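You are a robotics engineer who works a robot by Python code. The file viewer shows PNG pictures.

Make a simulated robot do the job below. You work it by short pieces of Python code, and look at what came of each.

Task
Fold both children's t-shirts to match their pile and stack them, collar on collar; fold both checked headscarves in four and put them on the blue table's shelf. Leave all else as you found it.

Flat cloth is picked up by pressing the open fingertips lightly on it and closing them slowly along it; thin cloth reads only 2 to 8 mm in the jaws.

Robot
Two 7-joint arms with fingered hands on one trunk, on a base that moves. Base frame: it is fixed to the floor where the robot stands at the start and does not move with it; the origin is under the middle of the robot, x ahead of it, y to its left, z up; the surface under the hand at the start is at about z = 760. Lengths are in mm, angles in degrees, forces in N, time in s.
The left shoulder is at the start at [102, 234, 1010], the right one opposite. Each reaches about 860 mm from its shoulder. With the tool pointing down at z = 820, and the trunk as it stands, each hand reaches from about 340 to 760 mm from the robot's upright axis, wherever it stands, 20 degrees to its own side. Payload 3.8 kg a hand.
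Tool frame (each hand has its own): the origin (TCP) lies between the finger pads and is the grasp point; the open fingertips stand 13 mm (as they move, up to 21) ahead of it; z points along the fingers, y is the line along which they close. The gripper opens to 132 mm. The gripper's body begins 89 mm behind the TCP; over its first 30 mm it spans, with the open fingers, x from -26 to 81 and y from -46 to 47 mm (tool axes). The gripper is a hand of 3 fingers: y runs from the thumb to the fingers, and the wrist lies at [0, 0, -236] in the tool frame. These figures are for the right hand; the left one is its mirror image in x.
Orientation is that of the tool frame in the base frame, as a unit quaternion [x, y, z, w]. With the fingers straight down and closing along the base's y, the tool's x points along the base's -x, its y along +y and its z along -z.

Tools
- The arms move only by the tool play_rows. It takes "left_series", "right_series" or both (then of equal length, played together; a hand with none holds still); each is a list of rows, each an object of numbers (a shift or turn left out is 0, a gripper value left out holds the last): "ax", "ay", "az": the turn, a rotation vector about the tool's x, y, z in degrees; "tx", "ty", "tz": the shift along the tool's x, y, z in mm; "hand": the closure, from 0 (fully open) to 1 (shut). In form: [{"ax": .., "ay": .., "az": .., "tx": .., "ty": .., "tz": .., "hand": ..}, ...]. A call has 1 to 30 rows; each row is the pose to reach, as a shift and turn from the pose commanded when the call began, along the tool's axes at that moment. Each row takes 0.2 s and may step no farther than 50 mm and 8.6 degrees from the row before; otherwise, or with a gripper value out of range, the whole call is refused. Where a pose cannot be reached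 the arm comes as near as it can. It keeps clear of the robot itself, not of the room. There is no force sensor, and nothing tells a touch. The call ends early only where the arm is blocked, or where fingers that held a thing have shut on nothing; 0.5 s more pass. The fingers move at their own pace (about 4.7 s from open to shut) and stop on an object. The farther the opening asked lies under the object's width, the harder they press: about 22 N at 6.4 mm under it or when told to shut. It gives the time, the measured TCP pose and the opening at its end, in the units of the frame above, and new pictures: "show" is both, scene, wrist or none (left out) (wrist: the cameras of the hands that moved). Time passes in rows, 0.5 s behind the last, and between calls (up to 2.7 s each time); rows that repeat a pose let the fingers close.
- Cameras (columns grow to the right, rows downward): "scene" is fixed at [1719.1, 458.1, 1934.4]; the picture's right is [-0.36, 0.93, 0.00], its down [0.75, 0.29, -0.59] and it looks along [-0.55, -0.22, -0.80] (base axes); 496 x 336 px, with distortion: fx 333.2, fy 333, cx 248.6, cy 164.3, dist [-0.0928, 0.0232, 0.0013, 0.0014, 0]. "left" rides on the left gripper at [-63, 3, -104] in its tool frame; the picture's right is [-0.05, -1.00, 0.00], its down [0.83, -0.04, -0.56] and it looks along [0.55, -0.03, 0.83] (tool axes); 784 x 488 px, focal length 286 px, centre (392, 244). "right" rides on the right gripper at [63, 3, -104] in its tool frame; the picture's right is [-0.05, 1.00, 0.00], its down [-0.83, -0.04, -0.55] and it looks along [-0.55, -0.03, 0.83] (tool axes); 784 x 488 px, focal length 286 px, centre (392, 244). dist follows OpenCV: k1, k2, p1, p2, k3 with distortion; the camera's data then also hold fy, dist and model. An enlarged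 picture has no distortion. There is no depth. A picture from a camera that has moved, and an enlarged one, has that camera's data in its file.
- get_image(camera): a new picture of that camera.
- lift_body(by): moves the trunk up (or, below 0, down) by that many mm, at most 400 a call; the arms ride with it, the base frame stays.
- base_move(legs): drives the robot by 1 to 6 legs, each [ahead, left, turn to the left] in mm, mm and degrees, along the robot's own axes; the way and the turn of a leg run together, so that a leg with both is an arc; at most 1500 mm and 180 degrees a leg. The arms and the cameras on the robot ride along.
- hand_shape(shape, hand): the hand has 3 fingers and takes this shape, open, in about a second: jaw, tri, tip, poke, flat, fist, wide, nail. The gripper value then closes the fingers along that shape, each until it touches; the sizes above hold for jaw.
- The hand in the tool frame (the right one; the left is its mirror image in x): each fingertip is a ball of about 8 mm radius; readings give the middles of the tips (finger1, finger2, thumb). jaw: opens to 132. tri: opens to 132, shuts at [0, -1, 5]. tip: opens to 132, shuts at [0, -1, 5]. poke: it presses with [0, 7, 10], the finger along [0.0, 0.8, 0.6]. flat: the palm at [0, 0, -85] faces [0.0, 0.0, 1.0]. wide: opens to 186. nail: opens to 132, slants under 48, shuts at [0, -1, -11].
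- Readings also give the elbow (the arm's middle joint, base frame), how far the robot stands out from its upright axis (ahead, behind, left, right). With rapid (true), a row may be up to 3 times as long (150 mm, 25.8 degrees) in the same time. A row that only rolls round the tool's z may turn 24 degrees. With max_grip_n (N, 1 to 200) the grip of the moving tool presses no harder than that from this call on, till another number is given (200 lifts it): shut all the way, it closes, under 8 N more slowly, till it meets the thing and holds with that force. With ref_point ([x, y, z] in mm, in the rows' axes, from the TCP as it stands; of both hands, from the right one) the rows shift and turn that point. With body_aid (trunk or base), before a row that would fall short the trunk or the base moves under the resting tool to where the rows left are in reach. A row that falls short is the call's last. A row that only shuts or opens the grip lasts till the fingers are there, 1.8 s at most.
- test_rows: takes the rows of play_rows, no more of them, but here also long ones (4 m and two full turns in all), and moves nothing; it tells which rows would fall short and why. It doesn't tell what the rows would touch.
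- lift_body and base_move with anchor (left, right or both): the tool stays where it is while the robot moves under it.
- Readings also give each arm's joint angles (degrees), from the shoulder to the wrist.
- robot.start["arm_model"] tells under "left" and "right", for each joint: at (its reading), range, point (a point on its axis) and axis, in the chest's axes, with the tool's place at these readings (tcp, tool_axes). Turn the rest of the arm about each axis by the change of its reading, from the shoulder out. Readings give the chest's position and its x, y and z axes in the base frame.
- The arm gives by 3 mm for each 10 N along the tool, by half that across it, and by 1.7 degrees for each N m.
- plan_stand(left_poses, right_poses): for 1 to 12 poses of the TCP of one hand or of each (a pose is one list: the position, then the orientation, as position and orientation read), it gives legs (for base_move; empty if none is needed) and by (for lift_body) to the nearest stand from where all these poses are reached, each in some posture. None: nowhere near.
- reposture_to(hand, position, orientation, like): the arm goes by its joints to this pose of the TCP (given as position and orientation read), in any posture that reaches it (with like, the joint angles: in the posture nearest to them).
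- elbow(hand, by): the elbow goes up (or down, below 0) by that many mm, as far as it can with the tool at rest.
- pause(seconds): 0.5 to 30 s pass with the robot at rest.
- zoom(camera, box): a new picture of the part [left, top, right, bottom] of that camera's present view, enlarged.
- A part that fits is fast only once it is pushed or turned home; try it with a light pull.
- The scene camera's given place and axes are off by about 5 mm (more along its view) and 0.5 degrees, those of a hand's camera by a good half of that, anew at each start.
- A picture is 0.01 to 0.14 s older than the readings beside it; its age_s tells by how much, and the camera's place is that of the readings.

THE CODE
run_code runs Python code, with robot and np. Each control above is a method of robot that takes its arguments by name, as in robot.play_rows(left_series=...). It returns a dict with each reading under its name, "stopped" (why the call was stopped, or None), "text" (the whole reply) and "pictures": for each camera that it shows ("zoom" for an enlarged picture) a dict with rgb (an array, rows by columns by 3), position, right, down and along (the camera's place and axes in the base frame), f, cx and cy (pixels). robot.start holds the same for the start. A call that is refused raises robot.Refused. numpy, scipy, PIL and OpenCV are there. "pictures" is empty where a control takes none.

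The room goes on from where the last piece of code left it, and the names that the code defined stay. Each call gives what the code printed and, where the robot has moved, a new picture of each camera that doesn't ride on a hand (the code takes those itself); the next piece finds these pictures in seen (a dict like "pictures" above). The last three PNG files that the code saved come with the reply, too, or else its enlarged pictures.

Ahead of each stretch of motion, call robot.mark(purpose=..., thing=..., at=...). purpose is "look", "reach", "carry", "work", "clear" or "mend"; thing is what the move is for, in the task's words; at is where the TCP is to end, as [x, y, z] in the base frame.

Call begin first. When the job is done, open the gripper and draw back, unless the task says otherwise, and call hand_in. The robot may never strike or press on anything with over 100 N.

Request:
begin()

```text
The code runs in /workdir/runs/start0.
time: 0.0
left_position: [350.5, 128.4, 902.7]
left_orientation: [0.0, 1.0, 0.003, 0.002]
left_finger_gap: 131.9
left_shape: jaw
left_fingertips: [[-11.8, 73.9, 5.2], [11.5, 74.1, 5.1], [0.0, -75.2, 4.4]]
left_joint angles: [118.0, 66.3, -51.5, 133.7, -67.1, 102.7, 8.3]
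left_elbow: [364.0, 415.8, 1064.1]
right_position: [339.7, -145.5, 938.0]
right_orientation: [0.0, 1.0, -0.002, -0.004]
right_finger_gap: 131.9
right_shape: jaw
right_fingertips: [[11.9, 73.6, 5.0], [-11.8, 73.8, 4.7], [-0.2, -75.1, 4.2]]
right_joint angles: [11.8, 147.1, 48.9, 125.7, -40.3, 72.1, 155.2]
right_elbow: [202.7, -399.9, 1247.0]
trunk travel left (down, up): [-305.0, 177.0]
robot x, y, heading: [-1.2, 5.7, 0.3]
stands out: [440.0, 290.0, 490.0, 480.0]
chest position: [54.2, -0.1, 1006.3]
chest axes: [[0.846, 0.0, -0.5331], [0.0, 1.0, 0.0], [0.5331, 0.0, 0.846]]
at 0 s; pictures: scene
```

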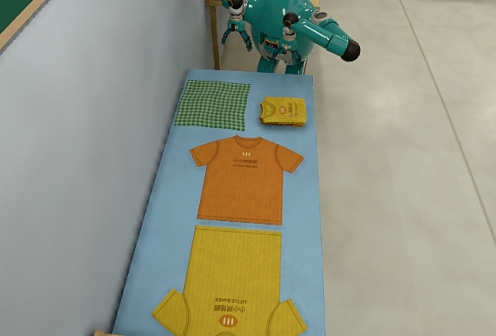

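```python
import numpy as np, cv2
from PIL import Image
print(robot.start.keys())
for k,v in robot.start.items():
    if k not in('pictures','text'): print(k,v)
p=robot.start['pictures']['scene']
print({k:v for k,v in p.items() if k!='rgb'})
def save(p,name,s=1):
    im=Image.fromarray(p['rgb'] if isinstance(p,dict) else p)
    if s!=1: im=im.resize((int(im.width*s),int(im.height*s)),Image.LANCZOS)
    im.save(name)
save(p,'scene.png',3)
L=robot.get_image(camera='left')['pictures']['left']
R=robot.get_image(camera='right')['pictures']['right']
save(L,'L.png',1.5);save(R,'R.png',1.5)
print({k:v for k,v in L.items() if k!='rgb'})
```

```text
dict_keys(['stopped', 'text', 'time', 'left_position', 'left_orientation', 'left_finger_gap', 'left_shape', 'left_fingertips', 'left_joint angles', 'left_elbow', 'right_position', 'right_orientation', 'right_finger_gap', 'right_shape', 'right_fingertips', 'right_joint angles', 'right_elbow', 'trunk travel left (down, up)', 'robot x, y, heading', 'stands out', 'chest position', 'chest axes', 'pictures', 'arm_model'])
stopped None
time 0.0
left_position [350.5, 128.4, 902.7]
left_orientation [0.0, 1.0, 0.003, 0.002]
left_finger_gap 131.9
left_shape jaw
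left_fingertips [[-11.8, 73.9, 5.2], [11.5, 74.1, 5.1], [0.0, -75.2, 4.4]]
left_joint angles [118.0, 66.3, -51.5, 133.7, -67.1, 102.7, 8.3]
left_elbow [364.0, 415.8, 1064.1]
right_position [339.7, -145.5, 938.0]
right_orientation [0.0, 1.0, -0.002, -0.004]
right_finger_gap 131.9
right_shape jaw
right_fingertips [[11.9, 73.6, 5.0], [-11.8, 73.8, 4.7], [-0.2, -75.1, 4.2]]
right_joint angles [11.8, 147.1, 48.9, 125.7, -40.3, 72.1, 155.2]
right_elbow [202.7, -399.9, 1247.0]
trunk travel left (down, up) [-305.0, 177.0]
robot x, y, heading [-1.2, 5.7, 0.3]
stands out [440.0, 290.0, 490.0, 480.0]
chest position [54.2, -0.1, 1006.3]
chest axes [[0.846, 0.0, -0.5331], [0.0, 1.0, 0.0], [0.5331, 0.0, 0.846]]
arm_model {'left': {'at': [118.02, 66.34, -51.54, 133.67, -67.1, 102.68, 8.25], 'range': [[-66.0, 170.0], [-23.0, 147.0], [-147.0, 147.0], [2.0, 144.0], [-164.0, 164.0], [-115.0, 115.0], [-172.0, 172.0]], 'point': [[20.0, 173.9, 0.0], [38.0, 234.0, 28.6], [93.9, 295.2, 78.7], [231.0, 416.0, 214.2], [226.0, 322.5, 248.4], [179.1, 126.8, 269.7], [208.5, 127.1, 223.2]], 'axis': [[0.0, -0.9553, -0.2955], [-0.4697, -0.2609, 0.8434], [-0.5775, -0.6318, -0.5171], [0.7831, -0.2497, -0.5695], [0.2319, 0.967, -0.1052], [0.8362, -0.143, 0.5294], [-0.5357, -0.0067, 0.8444]], 'slides': [False, False, False, False, False, False, False], 'tcp': [305.7, 128.4, 70.1], 'tool_axes': [[-0.8444, -0.0006, -0.5357], [-0.0041, 1.0, 0.0054], [0.5357, 0.0067, -0.8444]]}, 'right': {'at': [11.76, 147.06, 48.88, 125.66, -40.3, 72.07, 155.19], 'range': [[-66.0, 170.0], [-23.0, 147.0], [-147.0, 147.0], [2.0, 144.0], [-164.0, 164.0], [-115.0, 115.0], [-172.0, 172.0]], 'point': [[20.0, -173.9, 0.0], [24.2, -242.8, 0.4], [11.5, -295.8, 80.3], [-2.4, -399.6, 282.4], [51.5, -319.1, 306.2], [153.4, -144.6, 295.2],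 [182.3, -144.9, 248.4]], 'axis': [[0.0, -0.9553, 0.2955], [-0.979, -0.0602, -0.1947], [-0.1307, -0.5478, 0.8264], [-0.8404, 0.5034, 0.2008], [0.5035, 0.8623, -0.0543], [-0.7706, 0.4198, -0.4796], [0.5268, -0.0041, -0.85]], 'slides': [False, False, False, False, False, False, False], 'tcp': [277.9, -145.6, 94.3], 'tool_axes': [[-0.85, 0.0002, -0.5268], [0.0024, 1.0, -0.0034], [0.5268, -0.0041, -0.85]]}}
{'position': array([1719.1,  458.1, 1934.4]), 'right': array([-0.3639,  0.9314,  0.    ]), 'down': array([ 0.7494,  0.2928, -0.5938]), 'along': array([-0.5531, -0.2161, -0.8046]), 'f': 333.2, 'cx': 248.6, 'cy': 164.3, 'fy': 333.0, 'dist': array([-0.0928,  0.0232,  0.0013,  0.0014,  0.    ]), 'model': 'radial', 'age_s': 0.029}
{'position': array([ 412.5,  130.5, 1007.5]), 'right': array([ 0.0539, -0.9985, -0.0057]), 'down': array([-0.8325, -0.0481,  0.552 ]), 'along': array([-0.5514, -0.025 , -0.8338]), 'f': 285.9, 'cx': 392.0, 'cy': 244.0, 'age_s': 0.044}
at 0 s; pictures: scene.png, L.png, R.png
```

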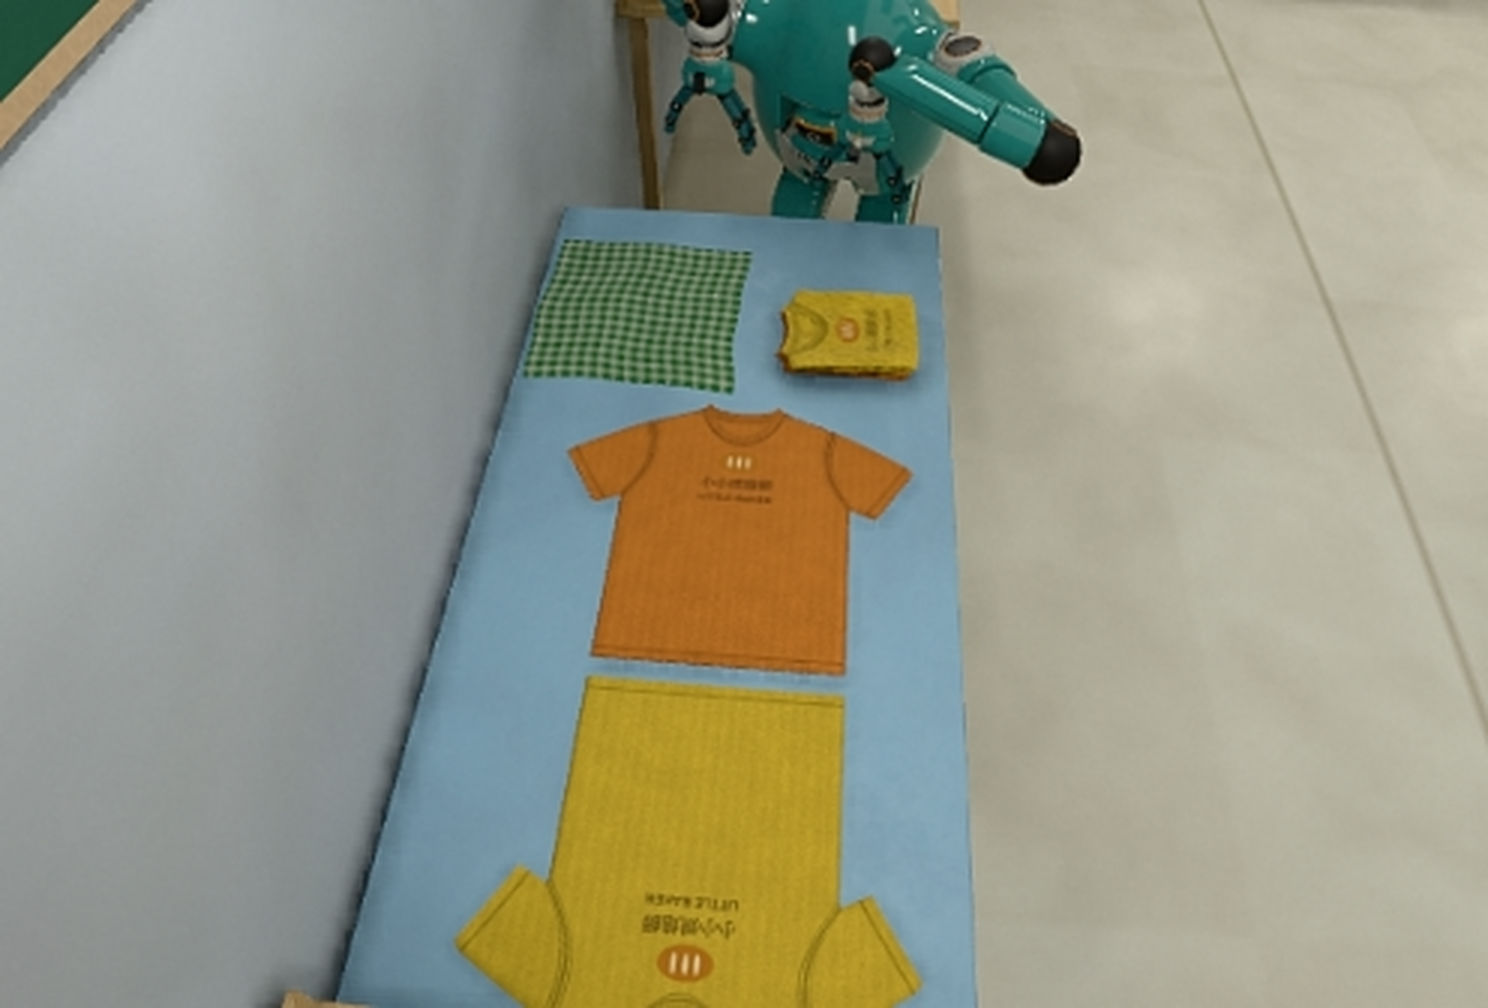

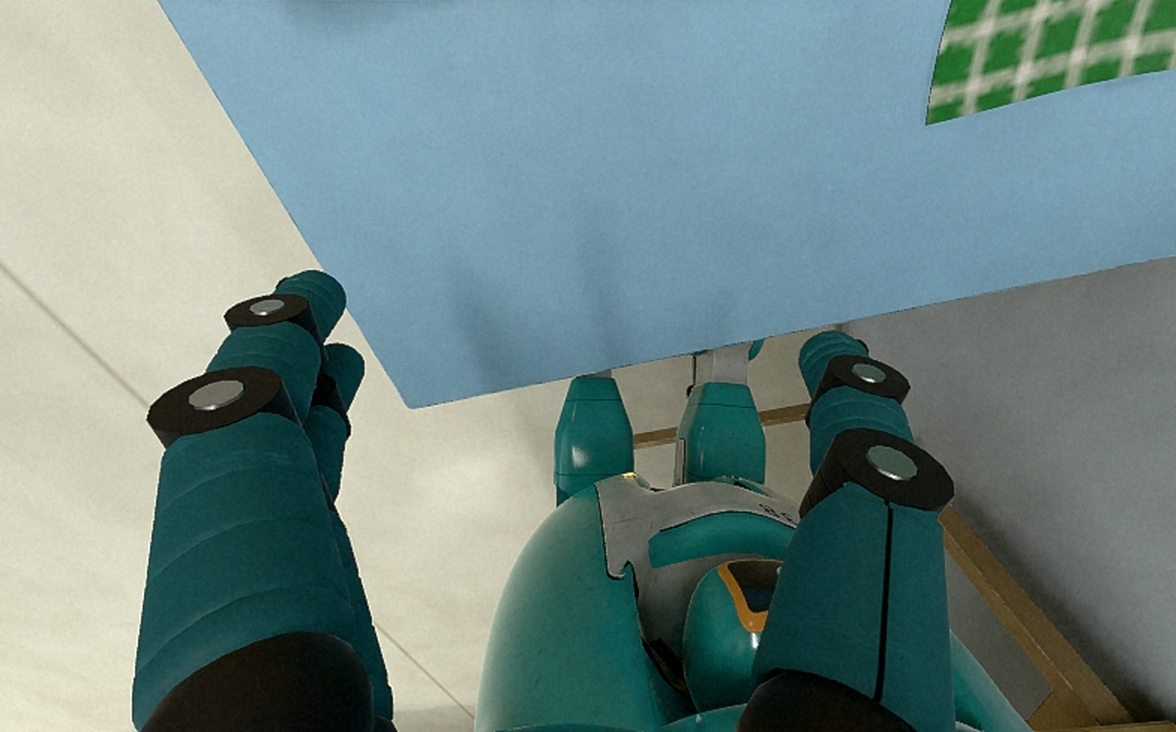

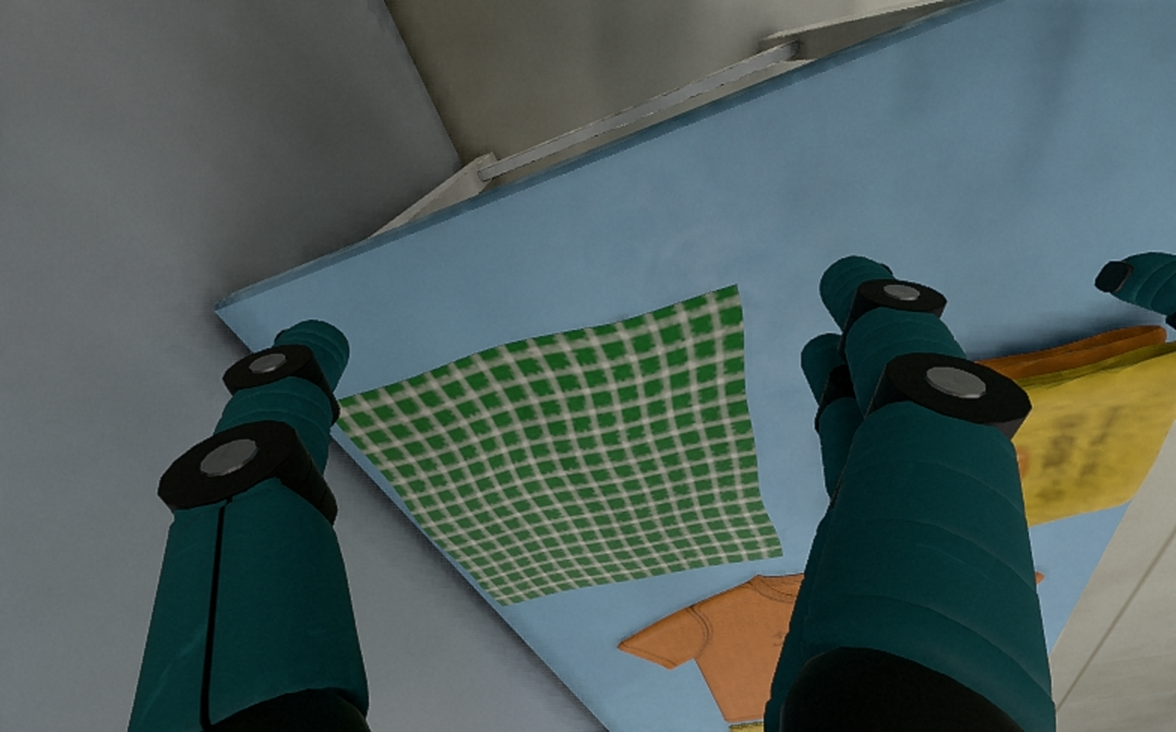

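```python
def zoom(cam,box,name=None):
    r=robot.zoom(camera=cam,box=box)
    p=r['pictures']['zoom']
    if name: save(p,name)
    return p
a=zoom('scene',[245,80,325,140],'z1.png')
b=zoom('scene',[180,0,380,80],'z2.png')
c=zoom('scene',[60,256,220,336],'z3.png')
print(a['rgb'].shape,{k:v for k,v in a.items() if k!='rgb'})
```

```text
(331, 496, 3) {'position': array([1719.1,  458.1, 1934.4]), 'right': array([-0.3639,  0.9314,  0.    ]), 'down': array([ 0.7494,  0.2928, -0.5938]), 'along': array([-0.5531, -0.2161, -0.8046]), 'f': 1808.2, 'cx': 48.3, 'cy': 462.7, 'age_s': 0.029}
at 0 s; pictures: z1.png, z2.png, z3.png
```

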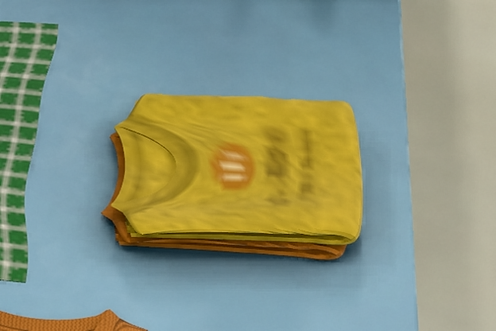

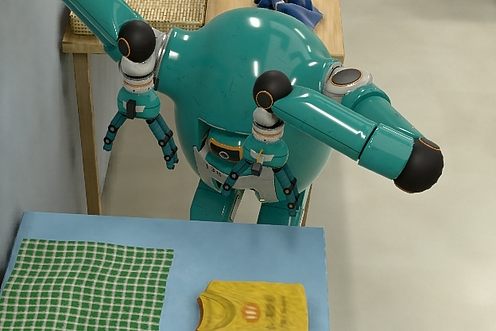

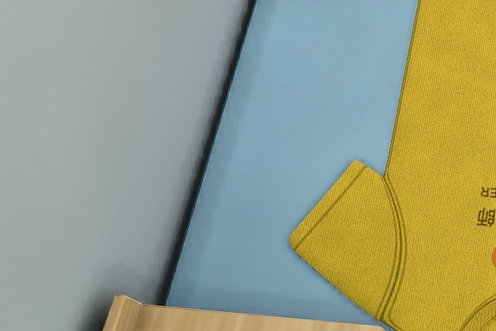

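```python
a=zoom('scene',[195,0,335,40],'z1.png')
b=zoom('scene',[60,290,350,336],'z2.png')
try:
    c=zoom('scene',[0,0,496,336],'z3.png')
    print({k:v for k,v in c.items() if k!='rgb'})
except Exception as e: print(e)
save(a,'z1.png',2);save(b,'z2.png',2);save(c,'z3.png',2)
```

```text
{'position': array([1719.1,  458.1, 1934.4]), 'right': array([-0.3639,  0.9314,  0.    ]), 'down': array([ 0.7494,  0.2928, -0.5938]), 'along': array([-0.5531, -0.2161, -0.8046]), 'f': 305.2, 'cx': 249.6, 'cy': 162.1, 'age_s': 0.029}
at 0 s; pictures: z1.png, z2.png, z3.png
```

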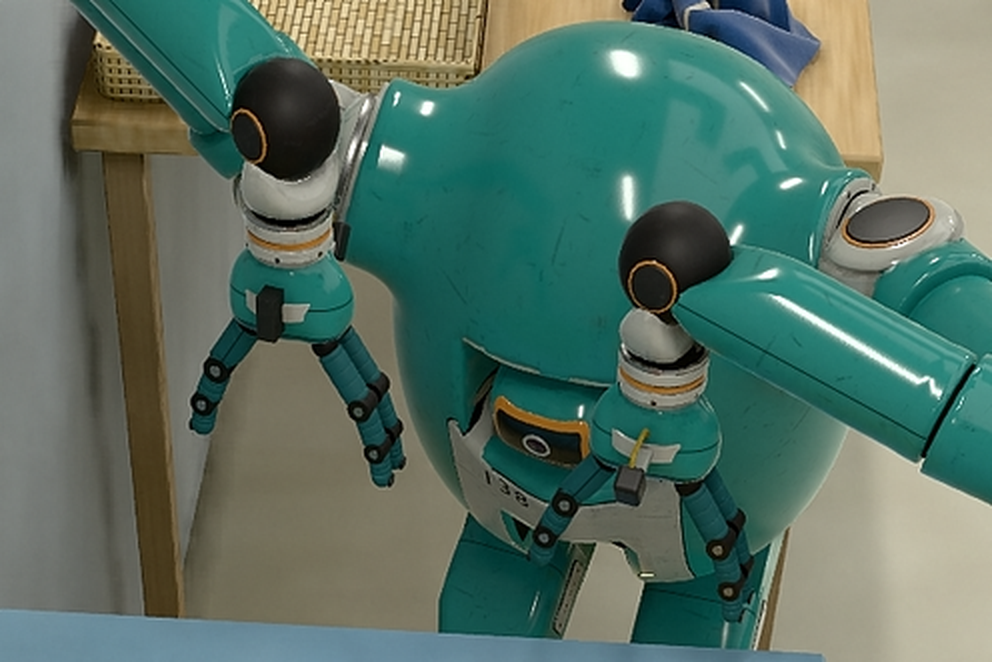

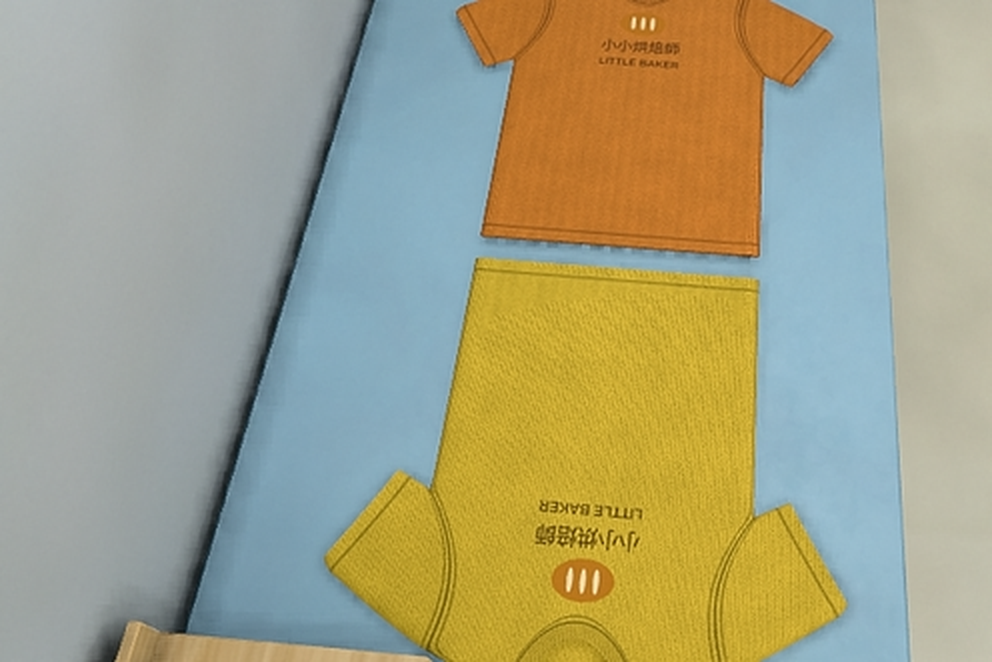

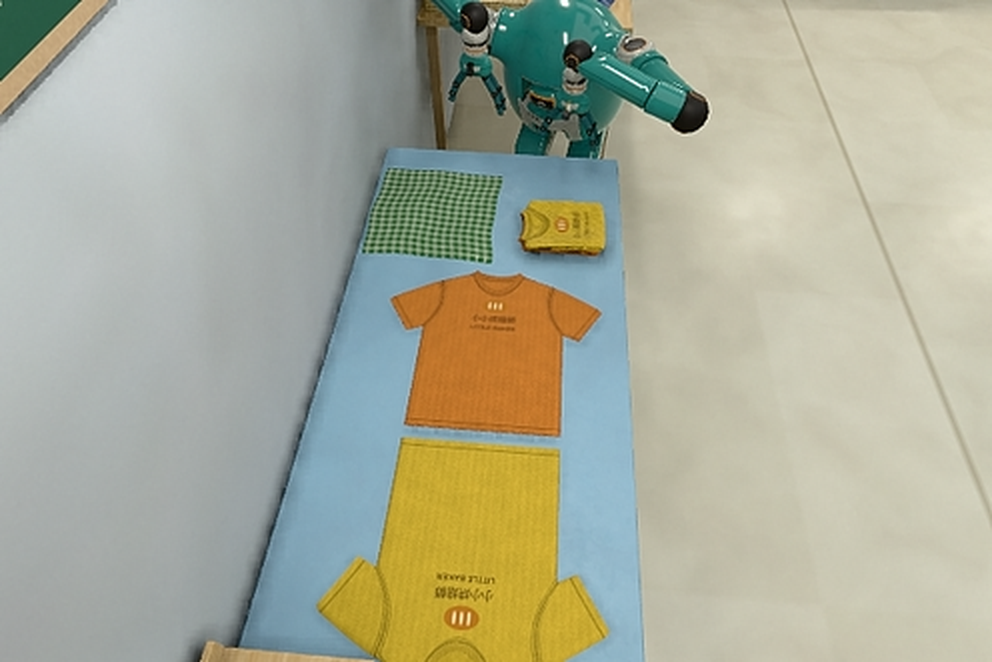

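```python
def proj(p,P):
    P=np.asarray(P,float)
    d=P-p['position']
    x=d@p['right'];y=d@p['down'];z=d@p['along']
    u=x/z;v=y/z
    if p.get('dist') is not None:
        k1,k2,p1,p2,k3=p['dist'];r2=u*u+v*v
        s=1+k1*r2+k2*r2**2+k3*r2**3
        u,v=u*s+2*p1*u*v+p2*(r2+2*u*u), v*s+p1*(r2+2*v*v)+2*p2*u*v
    return np.stack([p['cx']+p['f']*u,p['cy']+p.get('fy',p['f'])*v,z],-1)
def ray(p,u,v):
    if p.get('dist') is not None:
        K=np.array([[p['f'],0,p['cx']],[0,p.get('fy',p['f']),p['cy']],[0,0,1]])
        x,y=cv2.undistortPoints(np.array([[[u,v]]],float),K,p['dist'])[0,0]
    else: x=(u-p['cx'])/p['f'];y=(v-p['cy'])/p['f']
    return p['right']*x+p['down']*y+p['along']
def hit(p,u,v,z=760):
    d=ray(p,u,v);t=(z-p['position'][2])/d[2]
    return p['position']+t*d
def tiles(boxes,cam='scene'):
    return [zoom(cam,b) for b in boxes]
def ortho(ps,fn,W,H):
    # fn(u,v)-> 3D pts
    uu,vv=np.meshgrid(np.arange(W),np.arange(H))
    P=fn(uu,vv)
    out=np.zeros((H,W,3),np.uint8);best=np.zeros((H,W))
    for p in ps:
        q=proj(p,P);h,w=p['rgb'].shape[:2]
        m=np.minimum(np.minimum(q[...,0],w-1-q[...,0]),np.minimum(q[...,1],h-1-q[...,1]))
        m[q[...,2]<=0]=-1
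        sc=np.where(m>0,p['f']+np.minimum(m,100)*5,0)
        im=cv2.remap(p['rgb'],q[...,0].astype(np.float32),q[...,1].astype(np.float32),cv2.INTER_LINEAR)
        k=sc>best;out[k]=im[k];best[k]=sc[k]
    return out
boxes=[[x,y,x+120,y+80] for y in (50,110,170,230,256) for x in (90,170,240)]
T0=tiles(boxes)
def f0(u,v):
    return np.stack([100+u*1.5, 900-v*1.5, 760+0*u],-1).astype(float)
im=ortho(T0,f0,1400,1000)
for x in range(100,2200,100):
    u=int((x-100)/1.5);cv2.line(im,(u,0),(u,1000),(255,255,255),1) if x%500==0 else None;cv2.putText(im,str(x),(u,12),0,0.4,(255,0,0),1)
for y in range(-600,900,100):
    v=int((900-y)/1.5);cv2.line(im,(0,v),(1400,v),(255,255,255),1) if y%500==0 else None;cv2.putText(im,str(y),(0,v),0,0.4,(255,0,0),1)
save(im,'o.png')
```

```text
at 0 s; pictures: o.png
```

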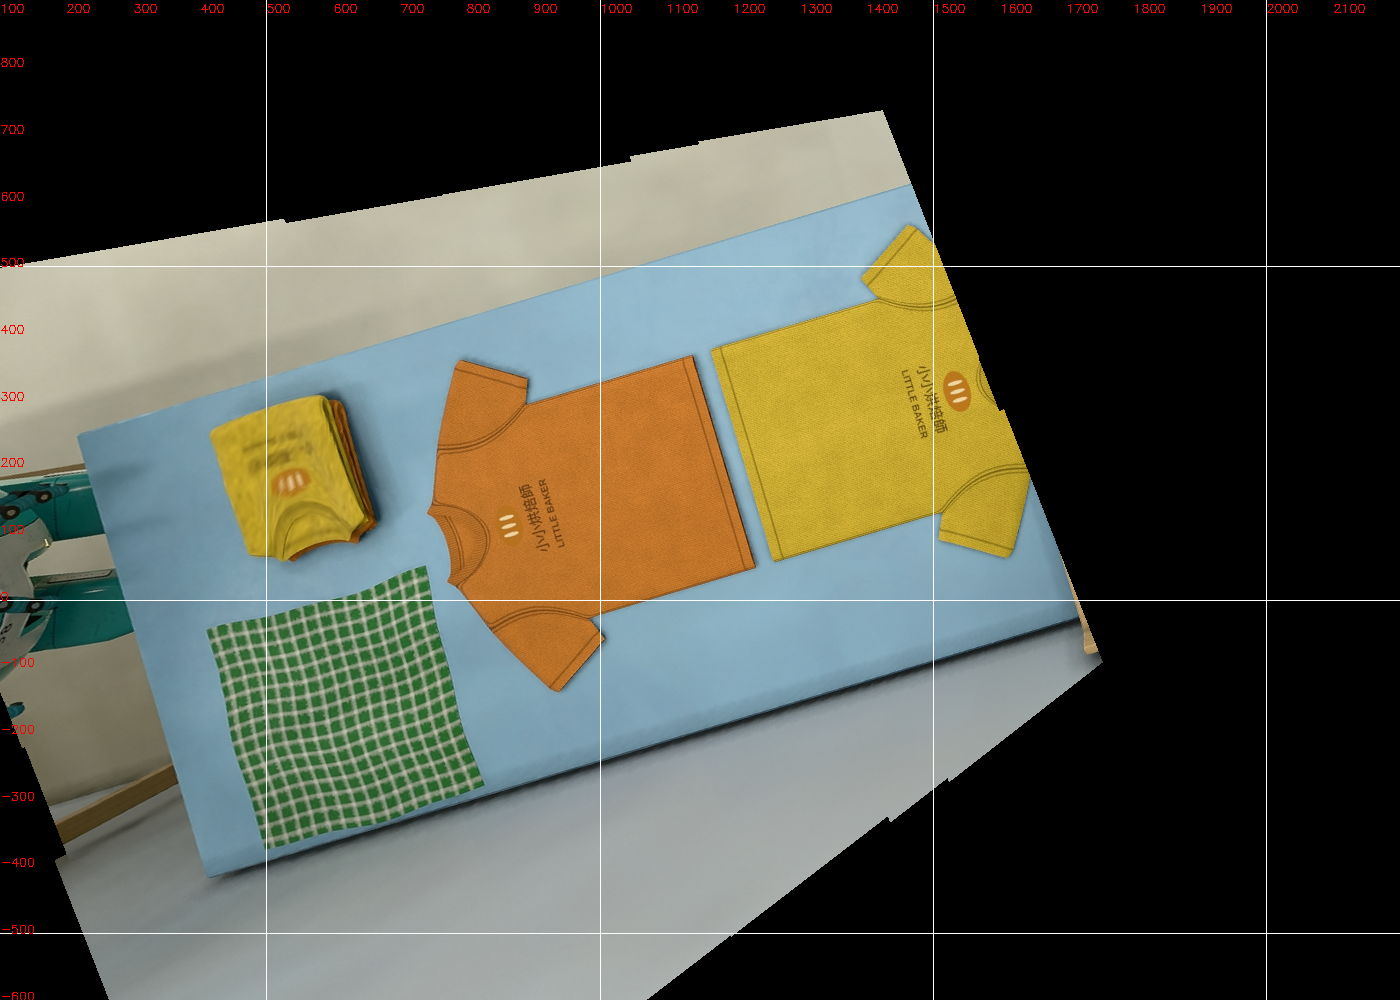

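```python
TH=np.radians(16.7)
O=np.array([217.,246.])
eU=np.array([np.cos(TH),np.sin(TH),0]);eV=np.array([-np.sin(TH),np.cos(TH),0]);eZ=np.array([0,0,1.])
def W(u,v,z=760):
    u,v,z=np.broadcast_arrays(np.asarray(u,float),np.asarray(v,float),np.asarray(z,float))
    return np.array([O[0],O[1],0])+u[...,None]*eU+v[...,None]*eV+z[...,None]*eZ
def Tb(P):
    P=np.asarray(P,float);d=P-np.array([O[0],O[1],0])
    return np.stack([d@eU,d@eV,d[...,2]],-1)
def top(ps,u0,u1,v0,v1,z=760,s=1.0,name='o.png',grid=50,marks=()):
    w=int((u1-u0)/s);h=int((v1-v0)/s)
    im=ortho(ps,lambda a,b:W(u0+a*s,v1-b*s,z),w,h)
    raw=im.copy()
    ov=im.copy()
    if grid:
        for x in range(int(np.ceil(u0/grid))*grid,int(u1),grid):
            a=int(round((x-u0)/s));cv2.line(ov,(a,0),(a,h),(255,255,255),1)
        for y in range(int(np.ceil(v0/grid))*grid,int(v1),grid):
            b=int(round((v1-y)/s));cv2.line(ov,(0,b),(w,b),(255,255,255),1)
        im=cv2.addWeighted(im,0.7,ov,0.3,0)
        for x in range(int(np.ceil(u0/grid))*grid,int(u1),grid):
            cv2.putText(im,str(x),(int((x-u0)/s)-12,12),0,0.4,(255,0,0),1)
        for y in range(int(np.ceil(v0/grid))*grid,int(v1),grid):
            cv2.putText(im,str(y),(0,int((v1-y)/s)+4),0,0.4,(255,0,0),1)
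    for m in marks:
        cv2.circle(im,(int((m[0]-u0)/s),int((v1-m[1])/s)),4,(255,0,255),1)
    if name: save(im,name)
    return raw
top(T0,-50,1500,-760,50,s=1.0);
top(T0,130,480,-330,0,z=800,s=0.4,name='o2.png');
print(Tb([0,0,0]),Tb(p['position']))
```

```text
[-278.53816926 -173.26710092    0.        ] [1499.69433577 -228.49008571 1934.4       ]
at 0 s; pictures: o.png, o2.png
```

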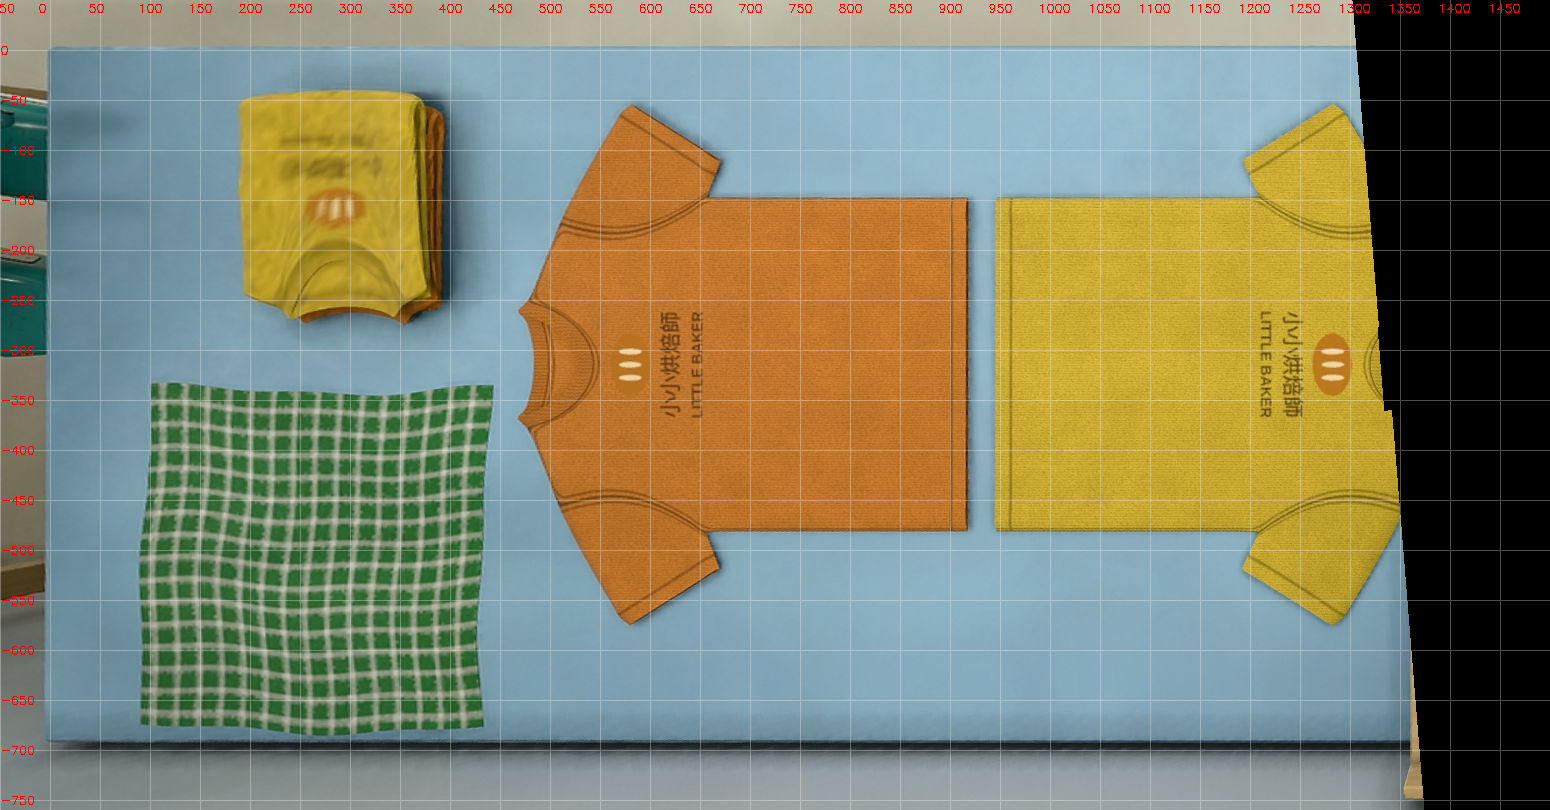

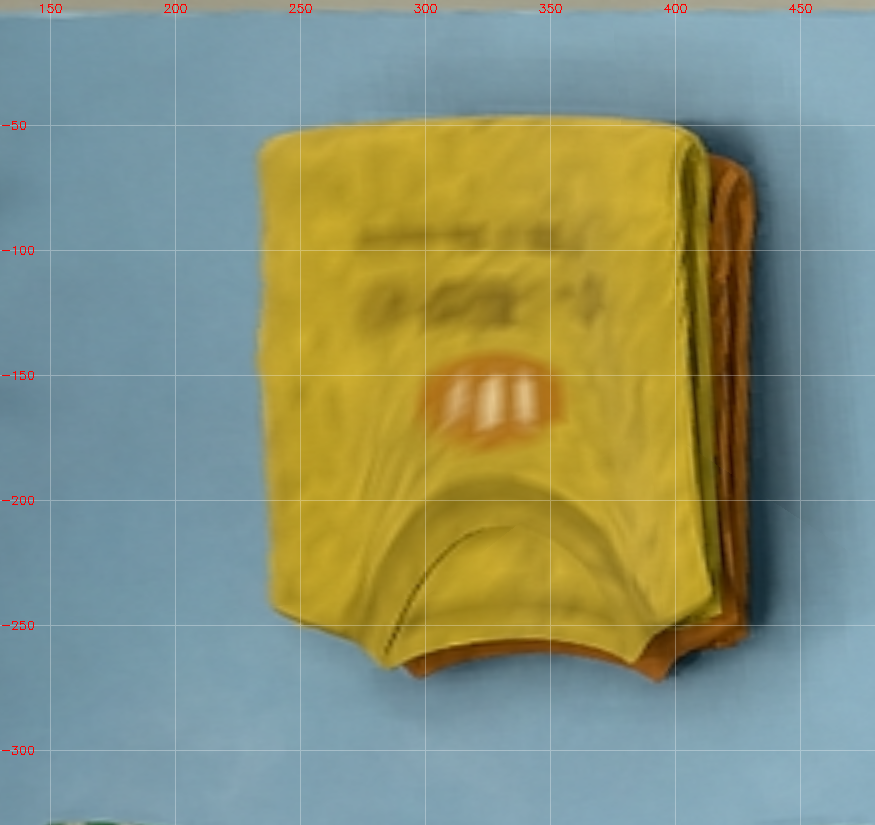

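```python
from scipy.spatial.transform import Rotation as Ro, Slerp
a=zoom('scene',[195,0,335,40])
for px in [(72,125),(881,165),(108,152)]:
    for z in (700,760,800): print(px,z,Tb(hit(a,px[0]/2,px[1]/2,z)).round())
def Rt(yaw,tilt=0,axis=None):
    # tool down, tool y pointing along table-direction yaw (deg from +U); then optional tilt about table-frame axis
    a=TH+np.radians(yaw);y=np.array([np.cos(a),np.sin(a),0]);z=np.array([0,0,-1.]);x=np.cross(y,z)
    R=np.stack([x,y,z],1)
    if tilt:
        ax=axis[0]*eU+axis[1]*eV
        R=Ro.from_rotvec(np.radians(tilt)*ax/np.linalg.norm(ax)).as_matrix()@R
    return R
def pose(u,v,z,R): return list(map(float,W(u,v,z)))+list(map(float,Ro.from_matrix(R).as_quat()))
Lp=[pose(897,-400,775,Rt(90)),pose(897,-210,980,Rt(90)),pose(897,-400,980,Rt(90)),pose(692,-385,775,Rt(0))]
Rp=[pose(512,-400,775,Rt(90)),pose(512,-210,980,Rt(90)),pose(512,-400,980,Rt(90)),pose(692,-243,775,Rt(0))]
r=robot.plan_stand(left_poses=Lp,right_poses=Rp);print(r)
```

```text
(72, 125) 700 [-888. -750.  700.]
(72, 125) 760 [-772. -724.  760.]
(72, 125) 800 [-694. -707.  800.]
(881, 165) 700 [-875.  100.  700.]
(881, 165) 760 [-759.   84.  760.]
(881, 165) 800 [-682.   74.  800.]
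(108, 152) 700 [-836. -703.  700.]
(108, 152) 760 [-722. -680.  760.]
(108, 152) 800 [-646. -665.  800.]
{'stopped': None, 'text': 'legs: [[750.0, 525.0, 0.0], [0.0, 0.0, -60.0]]\nby: 100.0', 'legs': [[750.0, 525.0, 0.0], [0.0, 0.0, -60.0]], 'by': 100.0, 'pictures': {}}
at 0 s; pictures: scene, 025_zoom.png
```

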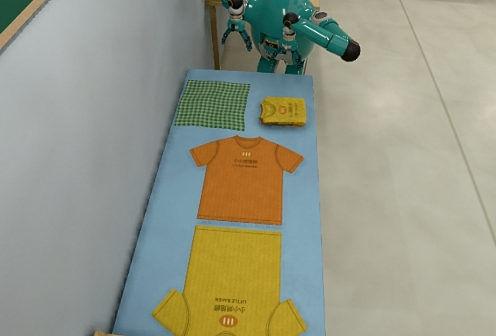

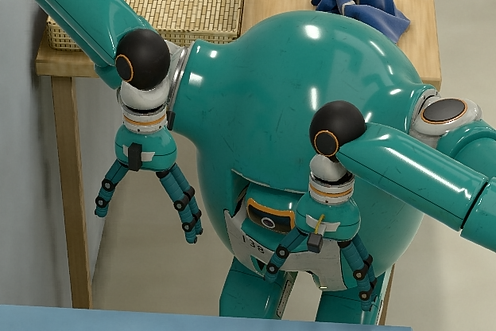

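```python
from scipy.optimize import least_squares
AM=robot.start['arm_model']
def rotm(ax,ang):
    x,y,z=ax;c=np.cos(ang);s=np.sin(ang);C=1-c
    return np.array([[c+x*x*C,x*y*C-z*s,x*z*C+y*s],[y*x*C+z*s,c+y*y*C,y*z*C-x*s],[z*x*C-y*s,z*y*C+x*s,c+z*z*C]])
class Arm:
    def __init__(s,m):
        s.q0=np.array(m['at']);s.rng=np.array(m['range']);s.pt=np.array(m['point']);s.ax=np.array(m['axis']);s.ax/=np.linalg.norm(s.ax,axis=1)[:,None]
        s.tcp=np.array(m['tcp']);s.R=Ro.from_matrix(np.array(m['tool_axes']).T).as_matrix()
    def fk(s,q,full=False):
        R=np.eye(3);t=np.zeros(3);pts=[];axs=[]
        for i in range(7):
            pts.append(R@s.pt[i]+t);axs.append(R@s.ax[i])
            Ri=rotm(s.ax[i],np.radians(q[i]-s.q0[i]));ti=s.pt[i]-Ri@s.pt[i]
            t=R@ti+t;R=R@Ri
        if full: return R@s.tcp+t,R@s.R,np.array(pts),np.array(axs)
        return R@s.tcp+t,R@s.R
    def ik(s,p,R,q,it=60,margin=3):
        q=np.array(q,float)
        lo=s.rng[:,0]+margin;hi=s.rng[:,1]-margin
        for k in range(it):
            pp,RR,pts,axs=s.fk(q,True)
            e=np.r_[p-pp,200*Ro.from_matrix(R@RR.T).as_rotvec()]
            if np.linalg.norm(e)<0.3: break
            J=np.vstack([np.cross(axs,pp-pts).T,200*axs.T])
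            n=np.linalg.norm(e)
            if n>60:e=e*60/n
            free=np.ones(7,bool)
            for _ in range(3):
                Jf=J*free
                dq=np.degrees(Jf.T@np.linalg.solve(Jf@Jf.T+25*np.eye(6),e))
                bad=((q+dq<lo)|(q+dq>hi))&free
                if not bad.any():break
                free&=~bad
            q=np.clip(q+dq,lo,hi)
        pp,RR=s.fk(q)
        return q,np.linalg.norm(np.r_[p-pp,200*Ro.from_matrix(R@RR.T).as_rotvec()])
ARM={h:Arm(AM[h]) for h in('left','right')}
S=robot.start
Rc=np.array(S['chest axes']).T;pc=np.array(S['chest position'])
for h in ARM:
    pp,RR,pts,axs=ARM[h].fk(ARM[h].q0,True)
    print(Rc@pp+pc,Ro.from_matrix(Rc@RR).as_quat().round(3));print((pts@Rc.T+pc).round())
def chest_at(u,v,hd,pc0=pc,Rc0=Rc):
    Rz=rotm([0,0,1],TH+np.radians(hd));return W(u,v,0)+Rz@pc0,Rz@Rc0
def solve(h,P,R,ch,q):
    return ARM[h].ik(ch[1].T@(P-ch[0]),ch[1].T@R,q)
for vb in (220,260,300):
    ch=chest_at(705,vb,-90)
    for h,u in(('left',897),('right',512)):
        for yaw in (90,-90):
            q=ARM[h].q0
            # turn gradually
            for y in np.linspace(0,yaw,5): q,e=solve(h,W(u,-200,900),Rt(y),ch,q)
            out=[]
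            for v,z in[(-400,775),(-210,980),(-400,980),(-228,775)]:
                q,e=solve(h,W(u,v,z),Rt(yaw),ch,q);out.append((round(e),q.round().astype(int).tolist()))
            print(vb,h,yaw,out)
```

```text
[350.19251 128.3     902.63593] [-0.     1.     0.003  0.002]
[[  71.  174.  996.]
 [ 102.  234. 1010.]
 [ 176.  295. 1023.]
 [ 364.  416. 1064.]
 [ 378.  322. 1096.]
 [ 349.  127. 1139.]
 [ 350.  127. 1084.]]
[ 339.57473 -145.7      937.92931] [ 0.     1.    -0.002 -0.004]
[[  71. -174.  996.]
 [  75. -243.  994.]
 [ 107. -296. 1068.]
 [ 203. -400. 1246.]
 [ 261. -319. 1238.]
 [ 341. -145. 1174.]
 [ 341. -145. 1119.]]
220 left 90 [(0, [109, 57, -68, 78, -92, 92, 45]), (0, [125, 76, -54, 114, -65, 111, 74]), (0, [131, 55, -66, 64, -84, 112, 40]), (0, [104, 75, -66, 123, -88, 88, 72])]
220 left -90 [(0, [102, 53, -54, 77, -100, 100, -136]), (0, [126, 76, -56, 114, -64, 110, -107]), (0, [131, 55, -66, 64, -84, 112, -140]), (0, [104, 75, -67, 123, -88, 88, -108])]
220 right 90 [(138, [-37, 140, 79, 101, -78, 73, 54]), (0, [-24, 139, 86, 105, -58, 97, 61]), (125, [-24, 139, 86, 87, -67, 97, 44]), (0, [-44, 142, 74, 114, -77, 70, 65])]
220 right -90 [(127, [-35, 144, 42, 85, -23, 40, 167]), (134, [30, 144, 0, 110, -12, 62, 167]), (142, [-11, 144, 37, 76, -23, 64, 167]), (106, [-3, 144, 7, 120, -12, 26, 167])]
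260 left 90 [(0, [111, 50, -67, 63, -93, 93, 37]), (0, [127, 73, -59, 106, -68, 110, 67]), (0, [134, 47, -69, 45, -88, 111, 29]), (0, [105, 72, -67, 114, -88, 89, 66])]
260 left -90 [(0, [107, 48, -57, 63, -101, 98, -144]), (0, [125, 73, -56, 105, -69, 111, -112]), (0, [133, 47, -68, 45, -88, 111, -151]), (0, [104, 72, -66, 114, -89, 90, -114])]
260 right 90 [(95, [-40, 144, 65, 90, -70, 52, 41]), (0, [-18, 144, 74, 96, -55, 93, 53]), (133, [-18, 144, 71, 77, -59, 93, 35]), (13, [-49, 142, 79, 107, -78, 70, 59])]
260 right -90 [(138, [-41, 144, 49, 79, -26, 40, 166]), (135, [22, 144, 6, 103, -12, 62, 166]), (152, [-17, 144, 44, 71, -25, 63, 166]), (110, [-9, 144, 14, 112, -12, 29, 166])]
300 left 90 [(0, [115, 41, -67, 42, -96, 92, 26]), (0, [126, 69, -59, 96, -73, 112, 61]), (8, [140, 36, -89, 19, -76, 105, 14]), (0, [122, 70, -89, 104, -82, 79, 59])]
300 left -90 [(0, [112, 40, -60, 42, -102, 95, -155]), (0, [126, 69, -59, 96, -73, 112, -119]), (8, [139, 36, -81, 19, -84, 106, -166]), (0, [114, 70, -78, 104, -86, 84, -120])]
300 right 90 [(208, [-38, 144, 85, 88, -77, 88, 46]), (30, [-54, 144, 121, 93, -75, 110, 56]), (153, [-28, 144, 83, 73, -66, 95, 34]), (31, [-48, 142, 79, 102, -77, 69, 55])]
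300 right -90 [(150, [-47, 144, 58, 75, -31, 41, 167]), (134, [13, 144, 13, 96, -14, 63, 167]), (161, [-24, 144, 52, 67, -30, 61, 167]), (114, [-17, 144, 21, 103, -15, 33, 167])]
at 0 s; pictures: none, as the robot has not moved
```

```python
ST=dict(robot.start)
def upd(r):
    for k,v in r.items():
        if k not in('pictures','text'): ST[k]=v
    return r
def base_tb():
    x,y,h=ST['robot x, y, heading'];t=Tb([x,y,0]);return np.array([t[0],t[1],h-np.degrees(TH)])
def leg(a,b):
    # twist leg from table pose a=(u,v,hd) to b
    th=np.radians(b[2]-a[2]);h=np.radians(a[2])
    d=np.array([[np.cos(h),np.sin(h)],[-np.sin(h),np.cos(h)]])@(np.array(b[:2])-np.array(a[:2]))
    if abs(th)>1e-6:
        Vm=np.array([[np.sin(th),-(1-np.cos(th))],[1-np.cos(th),np.sin(th)]])/th
        d=np.linalg.solve(Vm,d)
    return [float(d[0]),float(d[1]),float(np.degrees(th))]
b0=base_tb();p1=(-270,330,b0[2]);p2=(705,290,-90)
legs=[leg(b0,p1),leg(p1,p2)];print(b0,legs)
robot.mark(purpose='reach',thing="orange children's t-shirt",at=W(705,-60,920).tolist())
r=upd(robot.base_move(legs=legs));print(r['text']);print(base_tb())
```

```text
[-278.0496013  -167.46268008  -16.4       ] [[-132.73224280688612, 479.49563696968323, 0.0], [660.5663337424097, 811.399832752471, -73.60000000000001]]
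time: 11.8
left_position: [1033.8, 417.3, 902.8]
left_orientation: [0.595, 0.803, 0.002, 0.004]
left_finger_gap: 131.9
left_shape: jaw
left_fingertips: [[-11.8, 73.9, 5.2], [11.5, 74.1, 5.1], [0.0, -75.2, 4.4]]
left_joint angles: [118.0, 66.3, -51.5, 133.7, -67.1, 102.7, 8.2]
left_elbow: [1313.0, 488.1, 1064.2]
right_position: [768.6, 347.9, 938.0]
right_orientation: [0.596, 0.803, 0.001, -0.004]
right_finger_gap: 131.9
right_shape: jaw
right_fingertips: [[11.9, 73.6, 5.0], [-11.8, 73.8, 4.7], [-0.2, -75.1, 4.2]]
right_joint angles: [11.8, 147.1, 48.9, 125.7, -40.3, 72.1, 155.2]
right_elbow: [485.9, 405.0, 1246.9]
trunk travel left (down, up): [-305.0, 177.0]
robot x, y, heading: [810.2, 716.3, -73.3]
stands out: [440.0, 290.0, 490.0, 480.0]
chest position: [825.1, 663.1, 1006.2]
chest axes: [[0.246, -0.8095, -0.533], [0.9568, 0.2906, 0.0002], [0.1547, -0.5101, 0.8461]]
cut short: leg 2
[703.32595643 280.00165895 -90.        ]
at 12 s; pictures: scene
```

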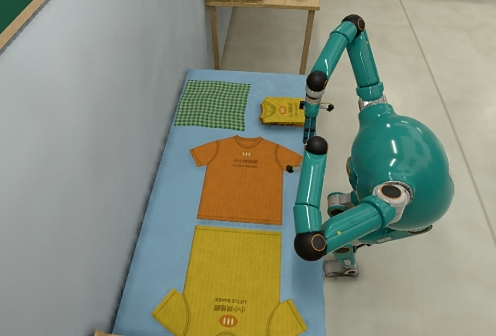

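```python
print({k:v for k,v in r.items() if k not in('pictures','text')})
a=zoom('scene',[195,0,335,40]);save(a,'z1.png',2)
b=zoom('scene',[280,120,470,300]);save(b,'z2.png',2)
L=robot.get_image(camera='left')['pictures']['left']
R=robot.get_image(camera='right')['pictures']['right']
save(np.vstack([L['rgb'],R['rgb']]),'LR.png',1.3)
```

```text
{'stopped': None, 'time': 11.8, 'left_position': [1033.8, 417.3, 902.8], 'left_orientation': [0.595, 0.803, 0.002, 0.004], 'left_finger_gap': 131.9, 'left_shape': 'jaw', 'left_fingertips': [[-11.8, 73.9, 5.2], [11.5, 74.1, 5.1], [0.0, -75.2, 4.4]], 'left_joint angles': [118.0, 66.3, -51.5, 133.7, -67.1, 102.7, 8.2], 'left_elbow': [1313.0, 488.1, 1064.2], 'right_position': [768.6, 347.9, 938.0], 'right_orientation': [0.596, 0.803, 0.001, -0.004], 'right_finger_gap': 131.9, 'right_shape': 'jaw', 'right_fingertips': [[11.9, 73.6, 5.0], [-11.8, 73.8, 4.7], [-0.2, -75.1, 4.2]], 'right_joint angles': [11.8, 147.1, 48.9, 125.7, -40.3, 72.1, 155.2], 'right_elbow': [485.9, 405.0, 1246.9], 'trunk travel left (down, up)': [-305.0, 177.0], 'robot x, y, heading': [810.2, 716.3, -73.3], 'stands out': [440.0, 290.0, 490.0, 480.0], 'chest position': [825.1, 663.1, 1006.2], 'chest axes': [[0.246, -0.8095, -0.533], [0.9568, 0.2906, 0.0002], [0.1547, -0.5101, 0.8461]], 'cut short': 'leg 2'}
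at 12 s; pictures: z1.png, z2.png, LR.png
```

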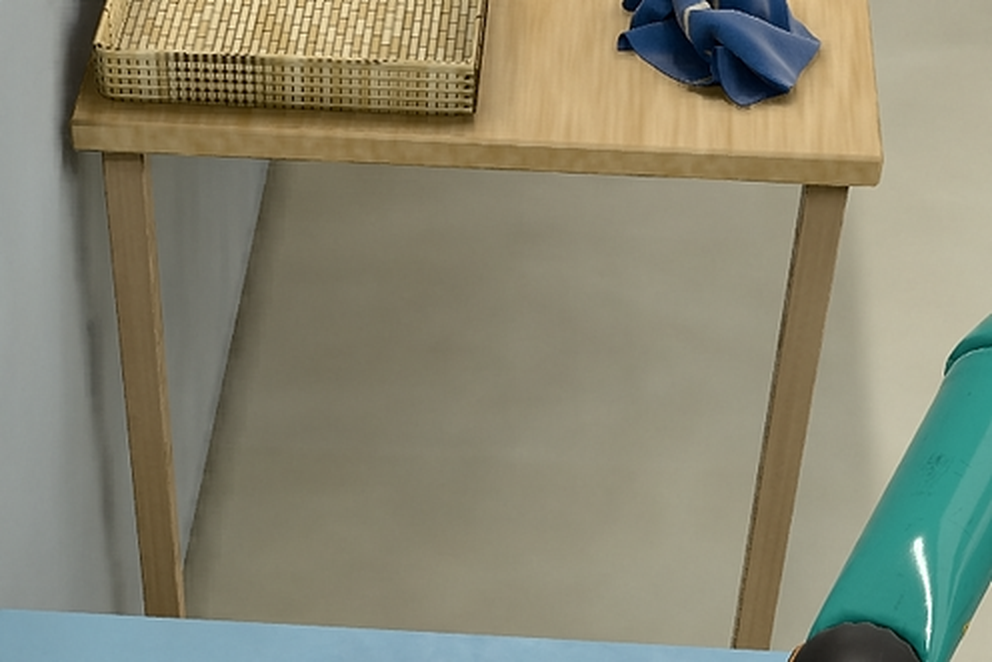

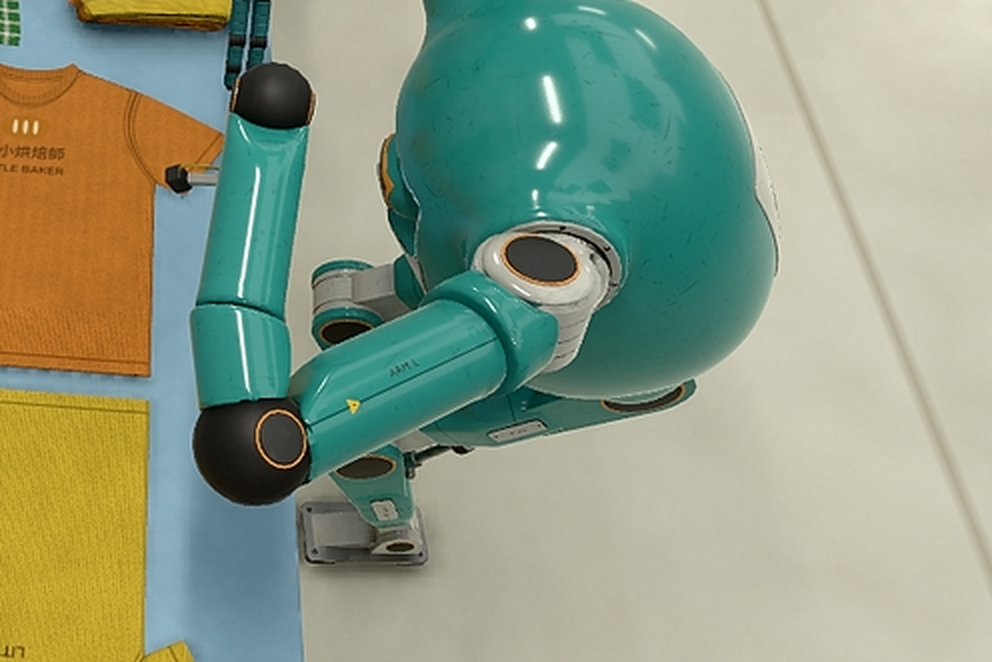

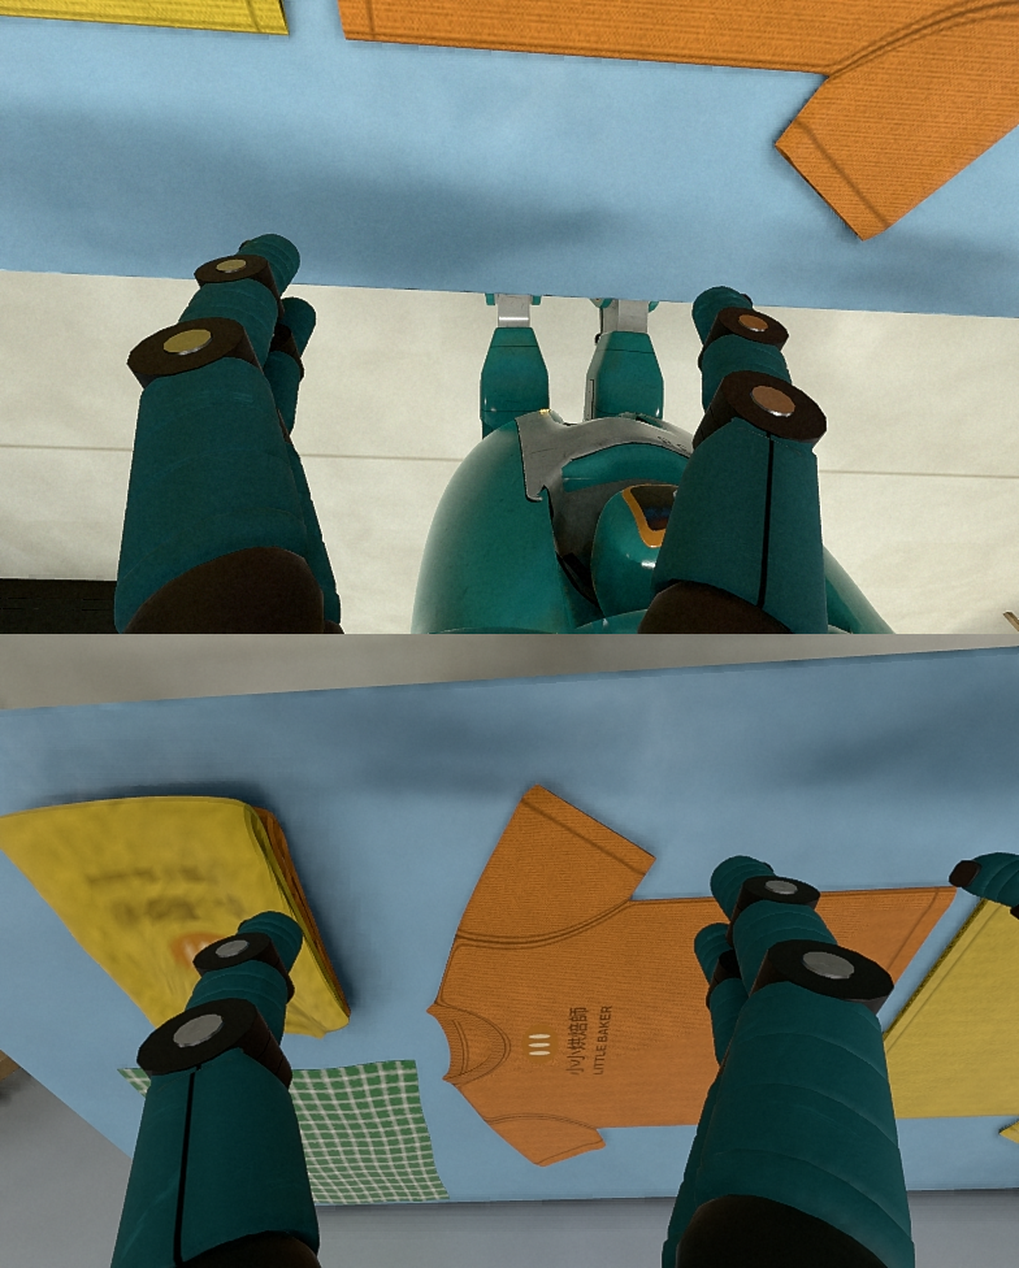

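```python
def tri(obs):
    A=np.zeros((3,3));b=np.zeros(3)
    for p,u,v in obs:
        d=ray(p,u,v);d/=np.linalg.norm(d);M=np.eye(3)-np.outer(d,d);A+=M;b+=M@p['position']
    X=np.linalg.solve(A,b)
    return X
top([R],150,1050,-700,50,name='o.png');top([L],500,1100,-250,50,name='o2.png',s=0.7);
zz=zoom('right',[150,60,330,330]);save(zz,'z1.png',1.3)
for nm,l,rr in[('sleeve tip',(864,239),(536,785-634)),('sleeve low',(776,147),(655,858-634)),('armpit',(828,73),(633,900-634)),('hem',(345,40),(957,887-634))]:
    X=tri([(L,l[0]/1.3,l[1]/1.3),(R,rr[0]/1.3,rr[1]/1.3)]);print(nm,Tb(X).round(1))
```

```text
sleeve tip [575.9 -47.5 752.3]
sleeve low [ 668.7 -103.9  756.6]
armpit [ 656.5 -141.8  754.9]
hem [ 928. -143.  750.]
at 12 s; pictures: o.png, o2.png, z1.png
```

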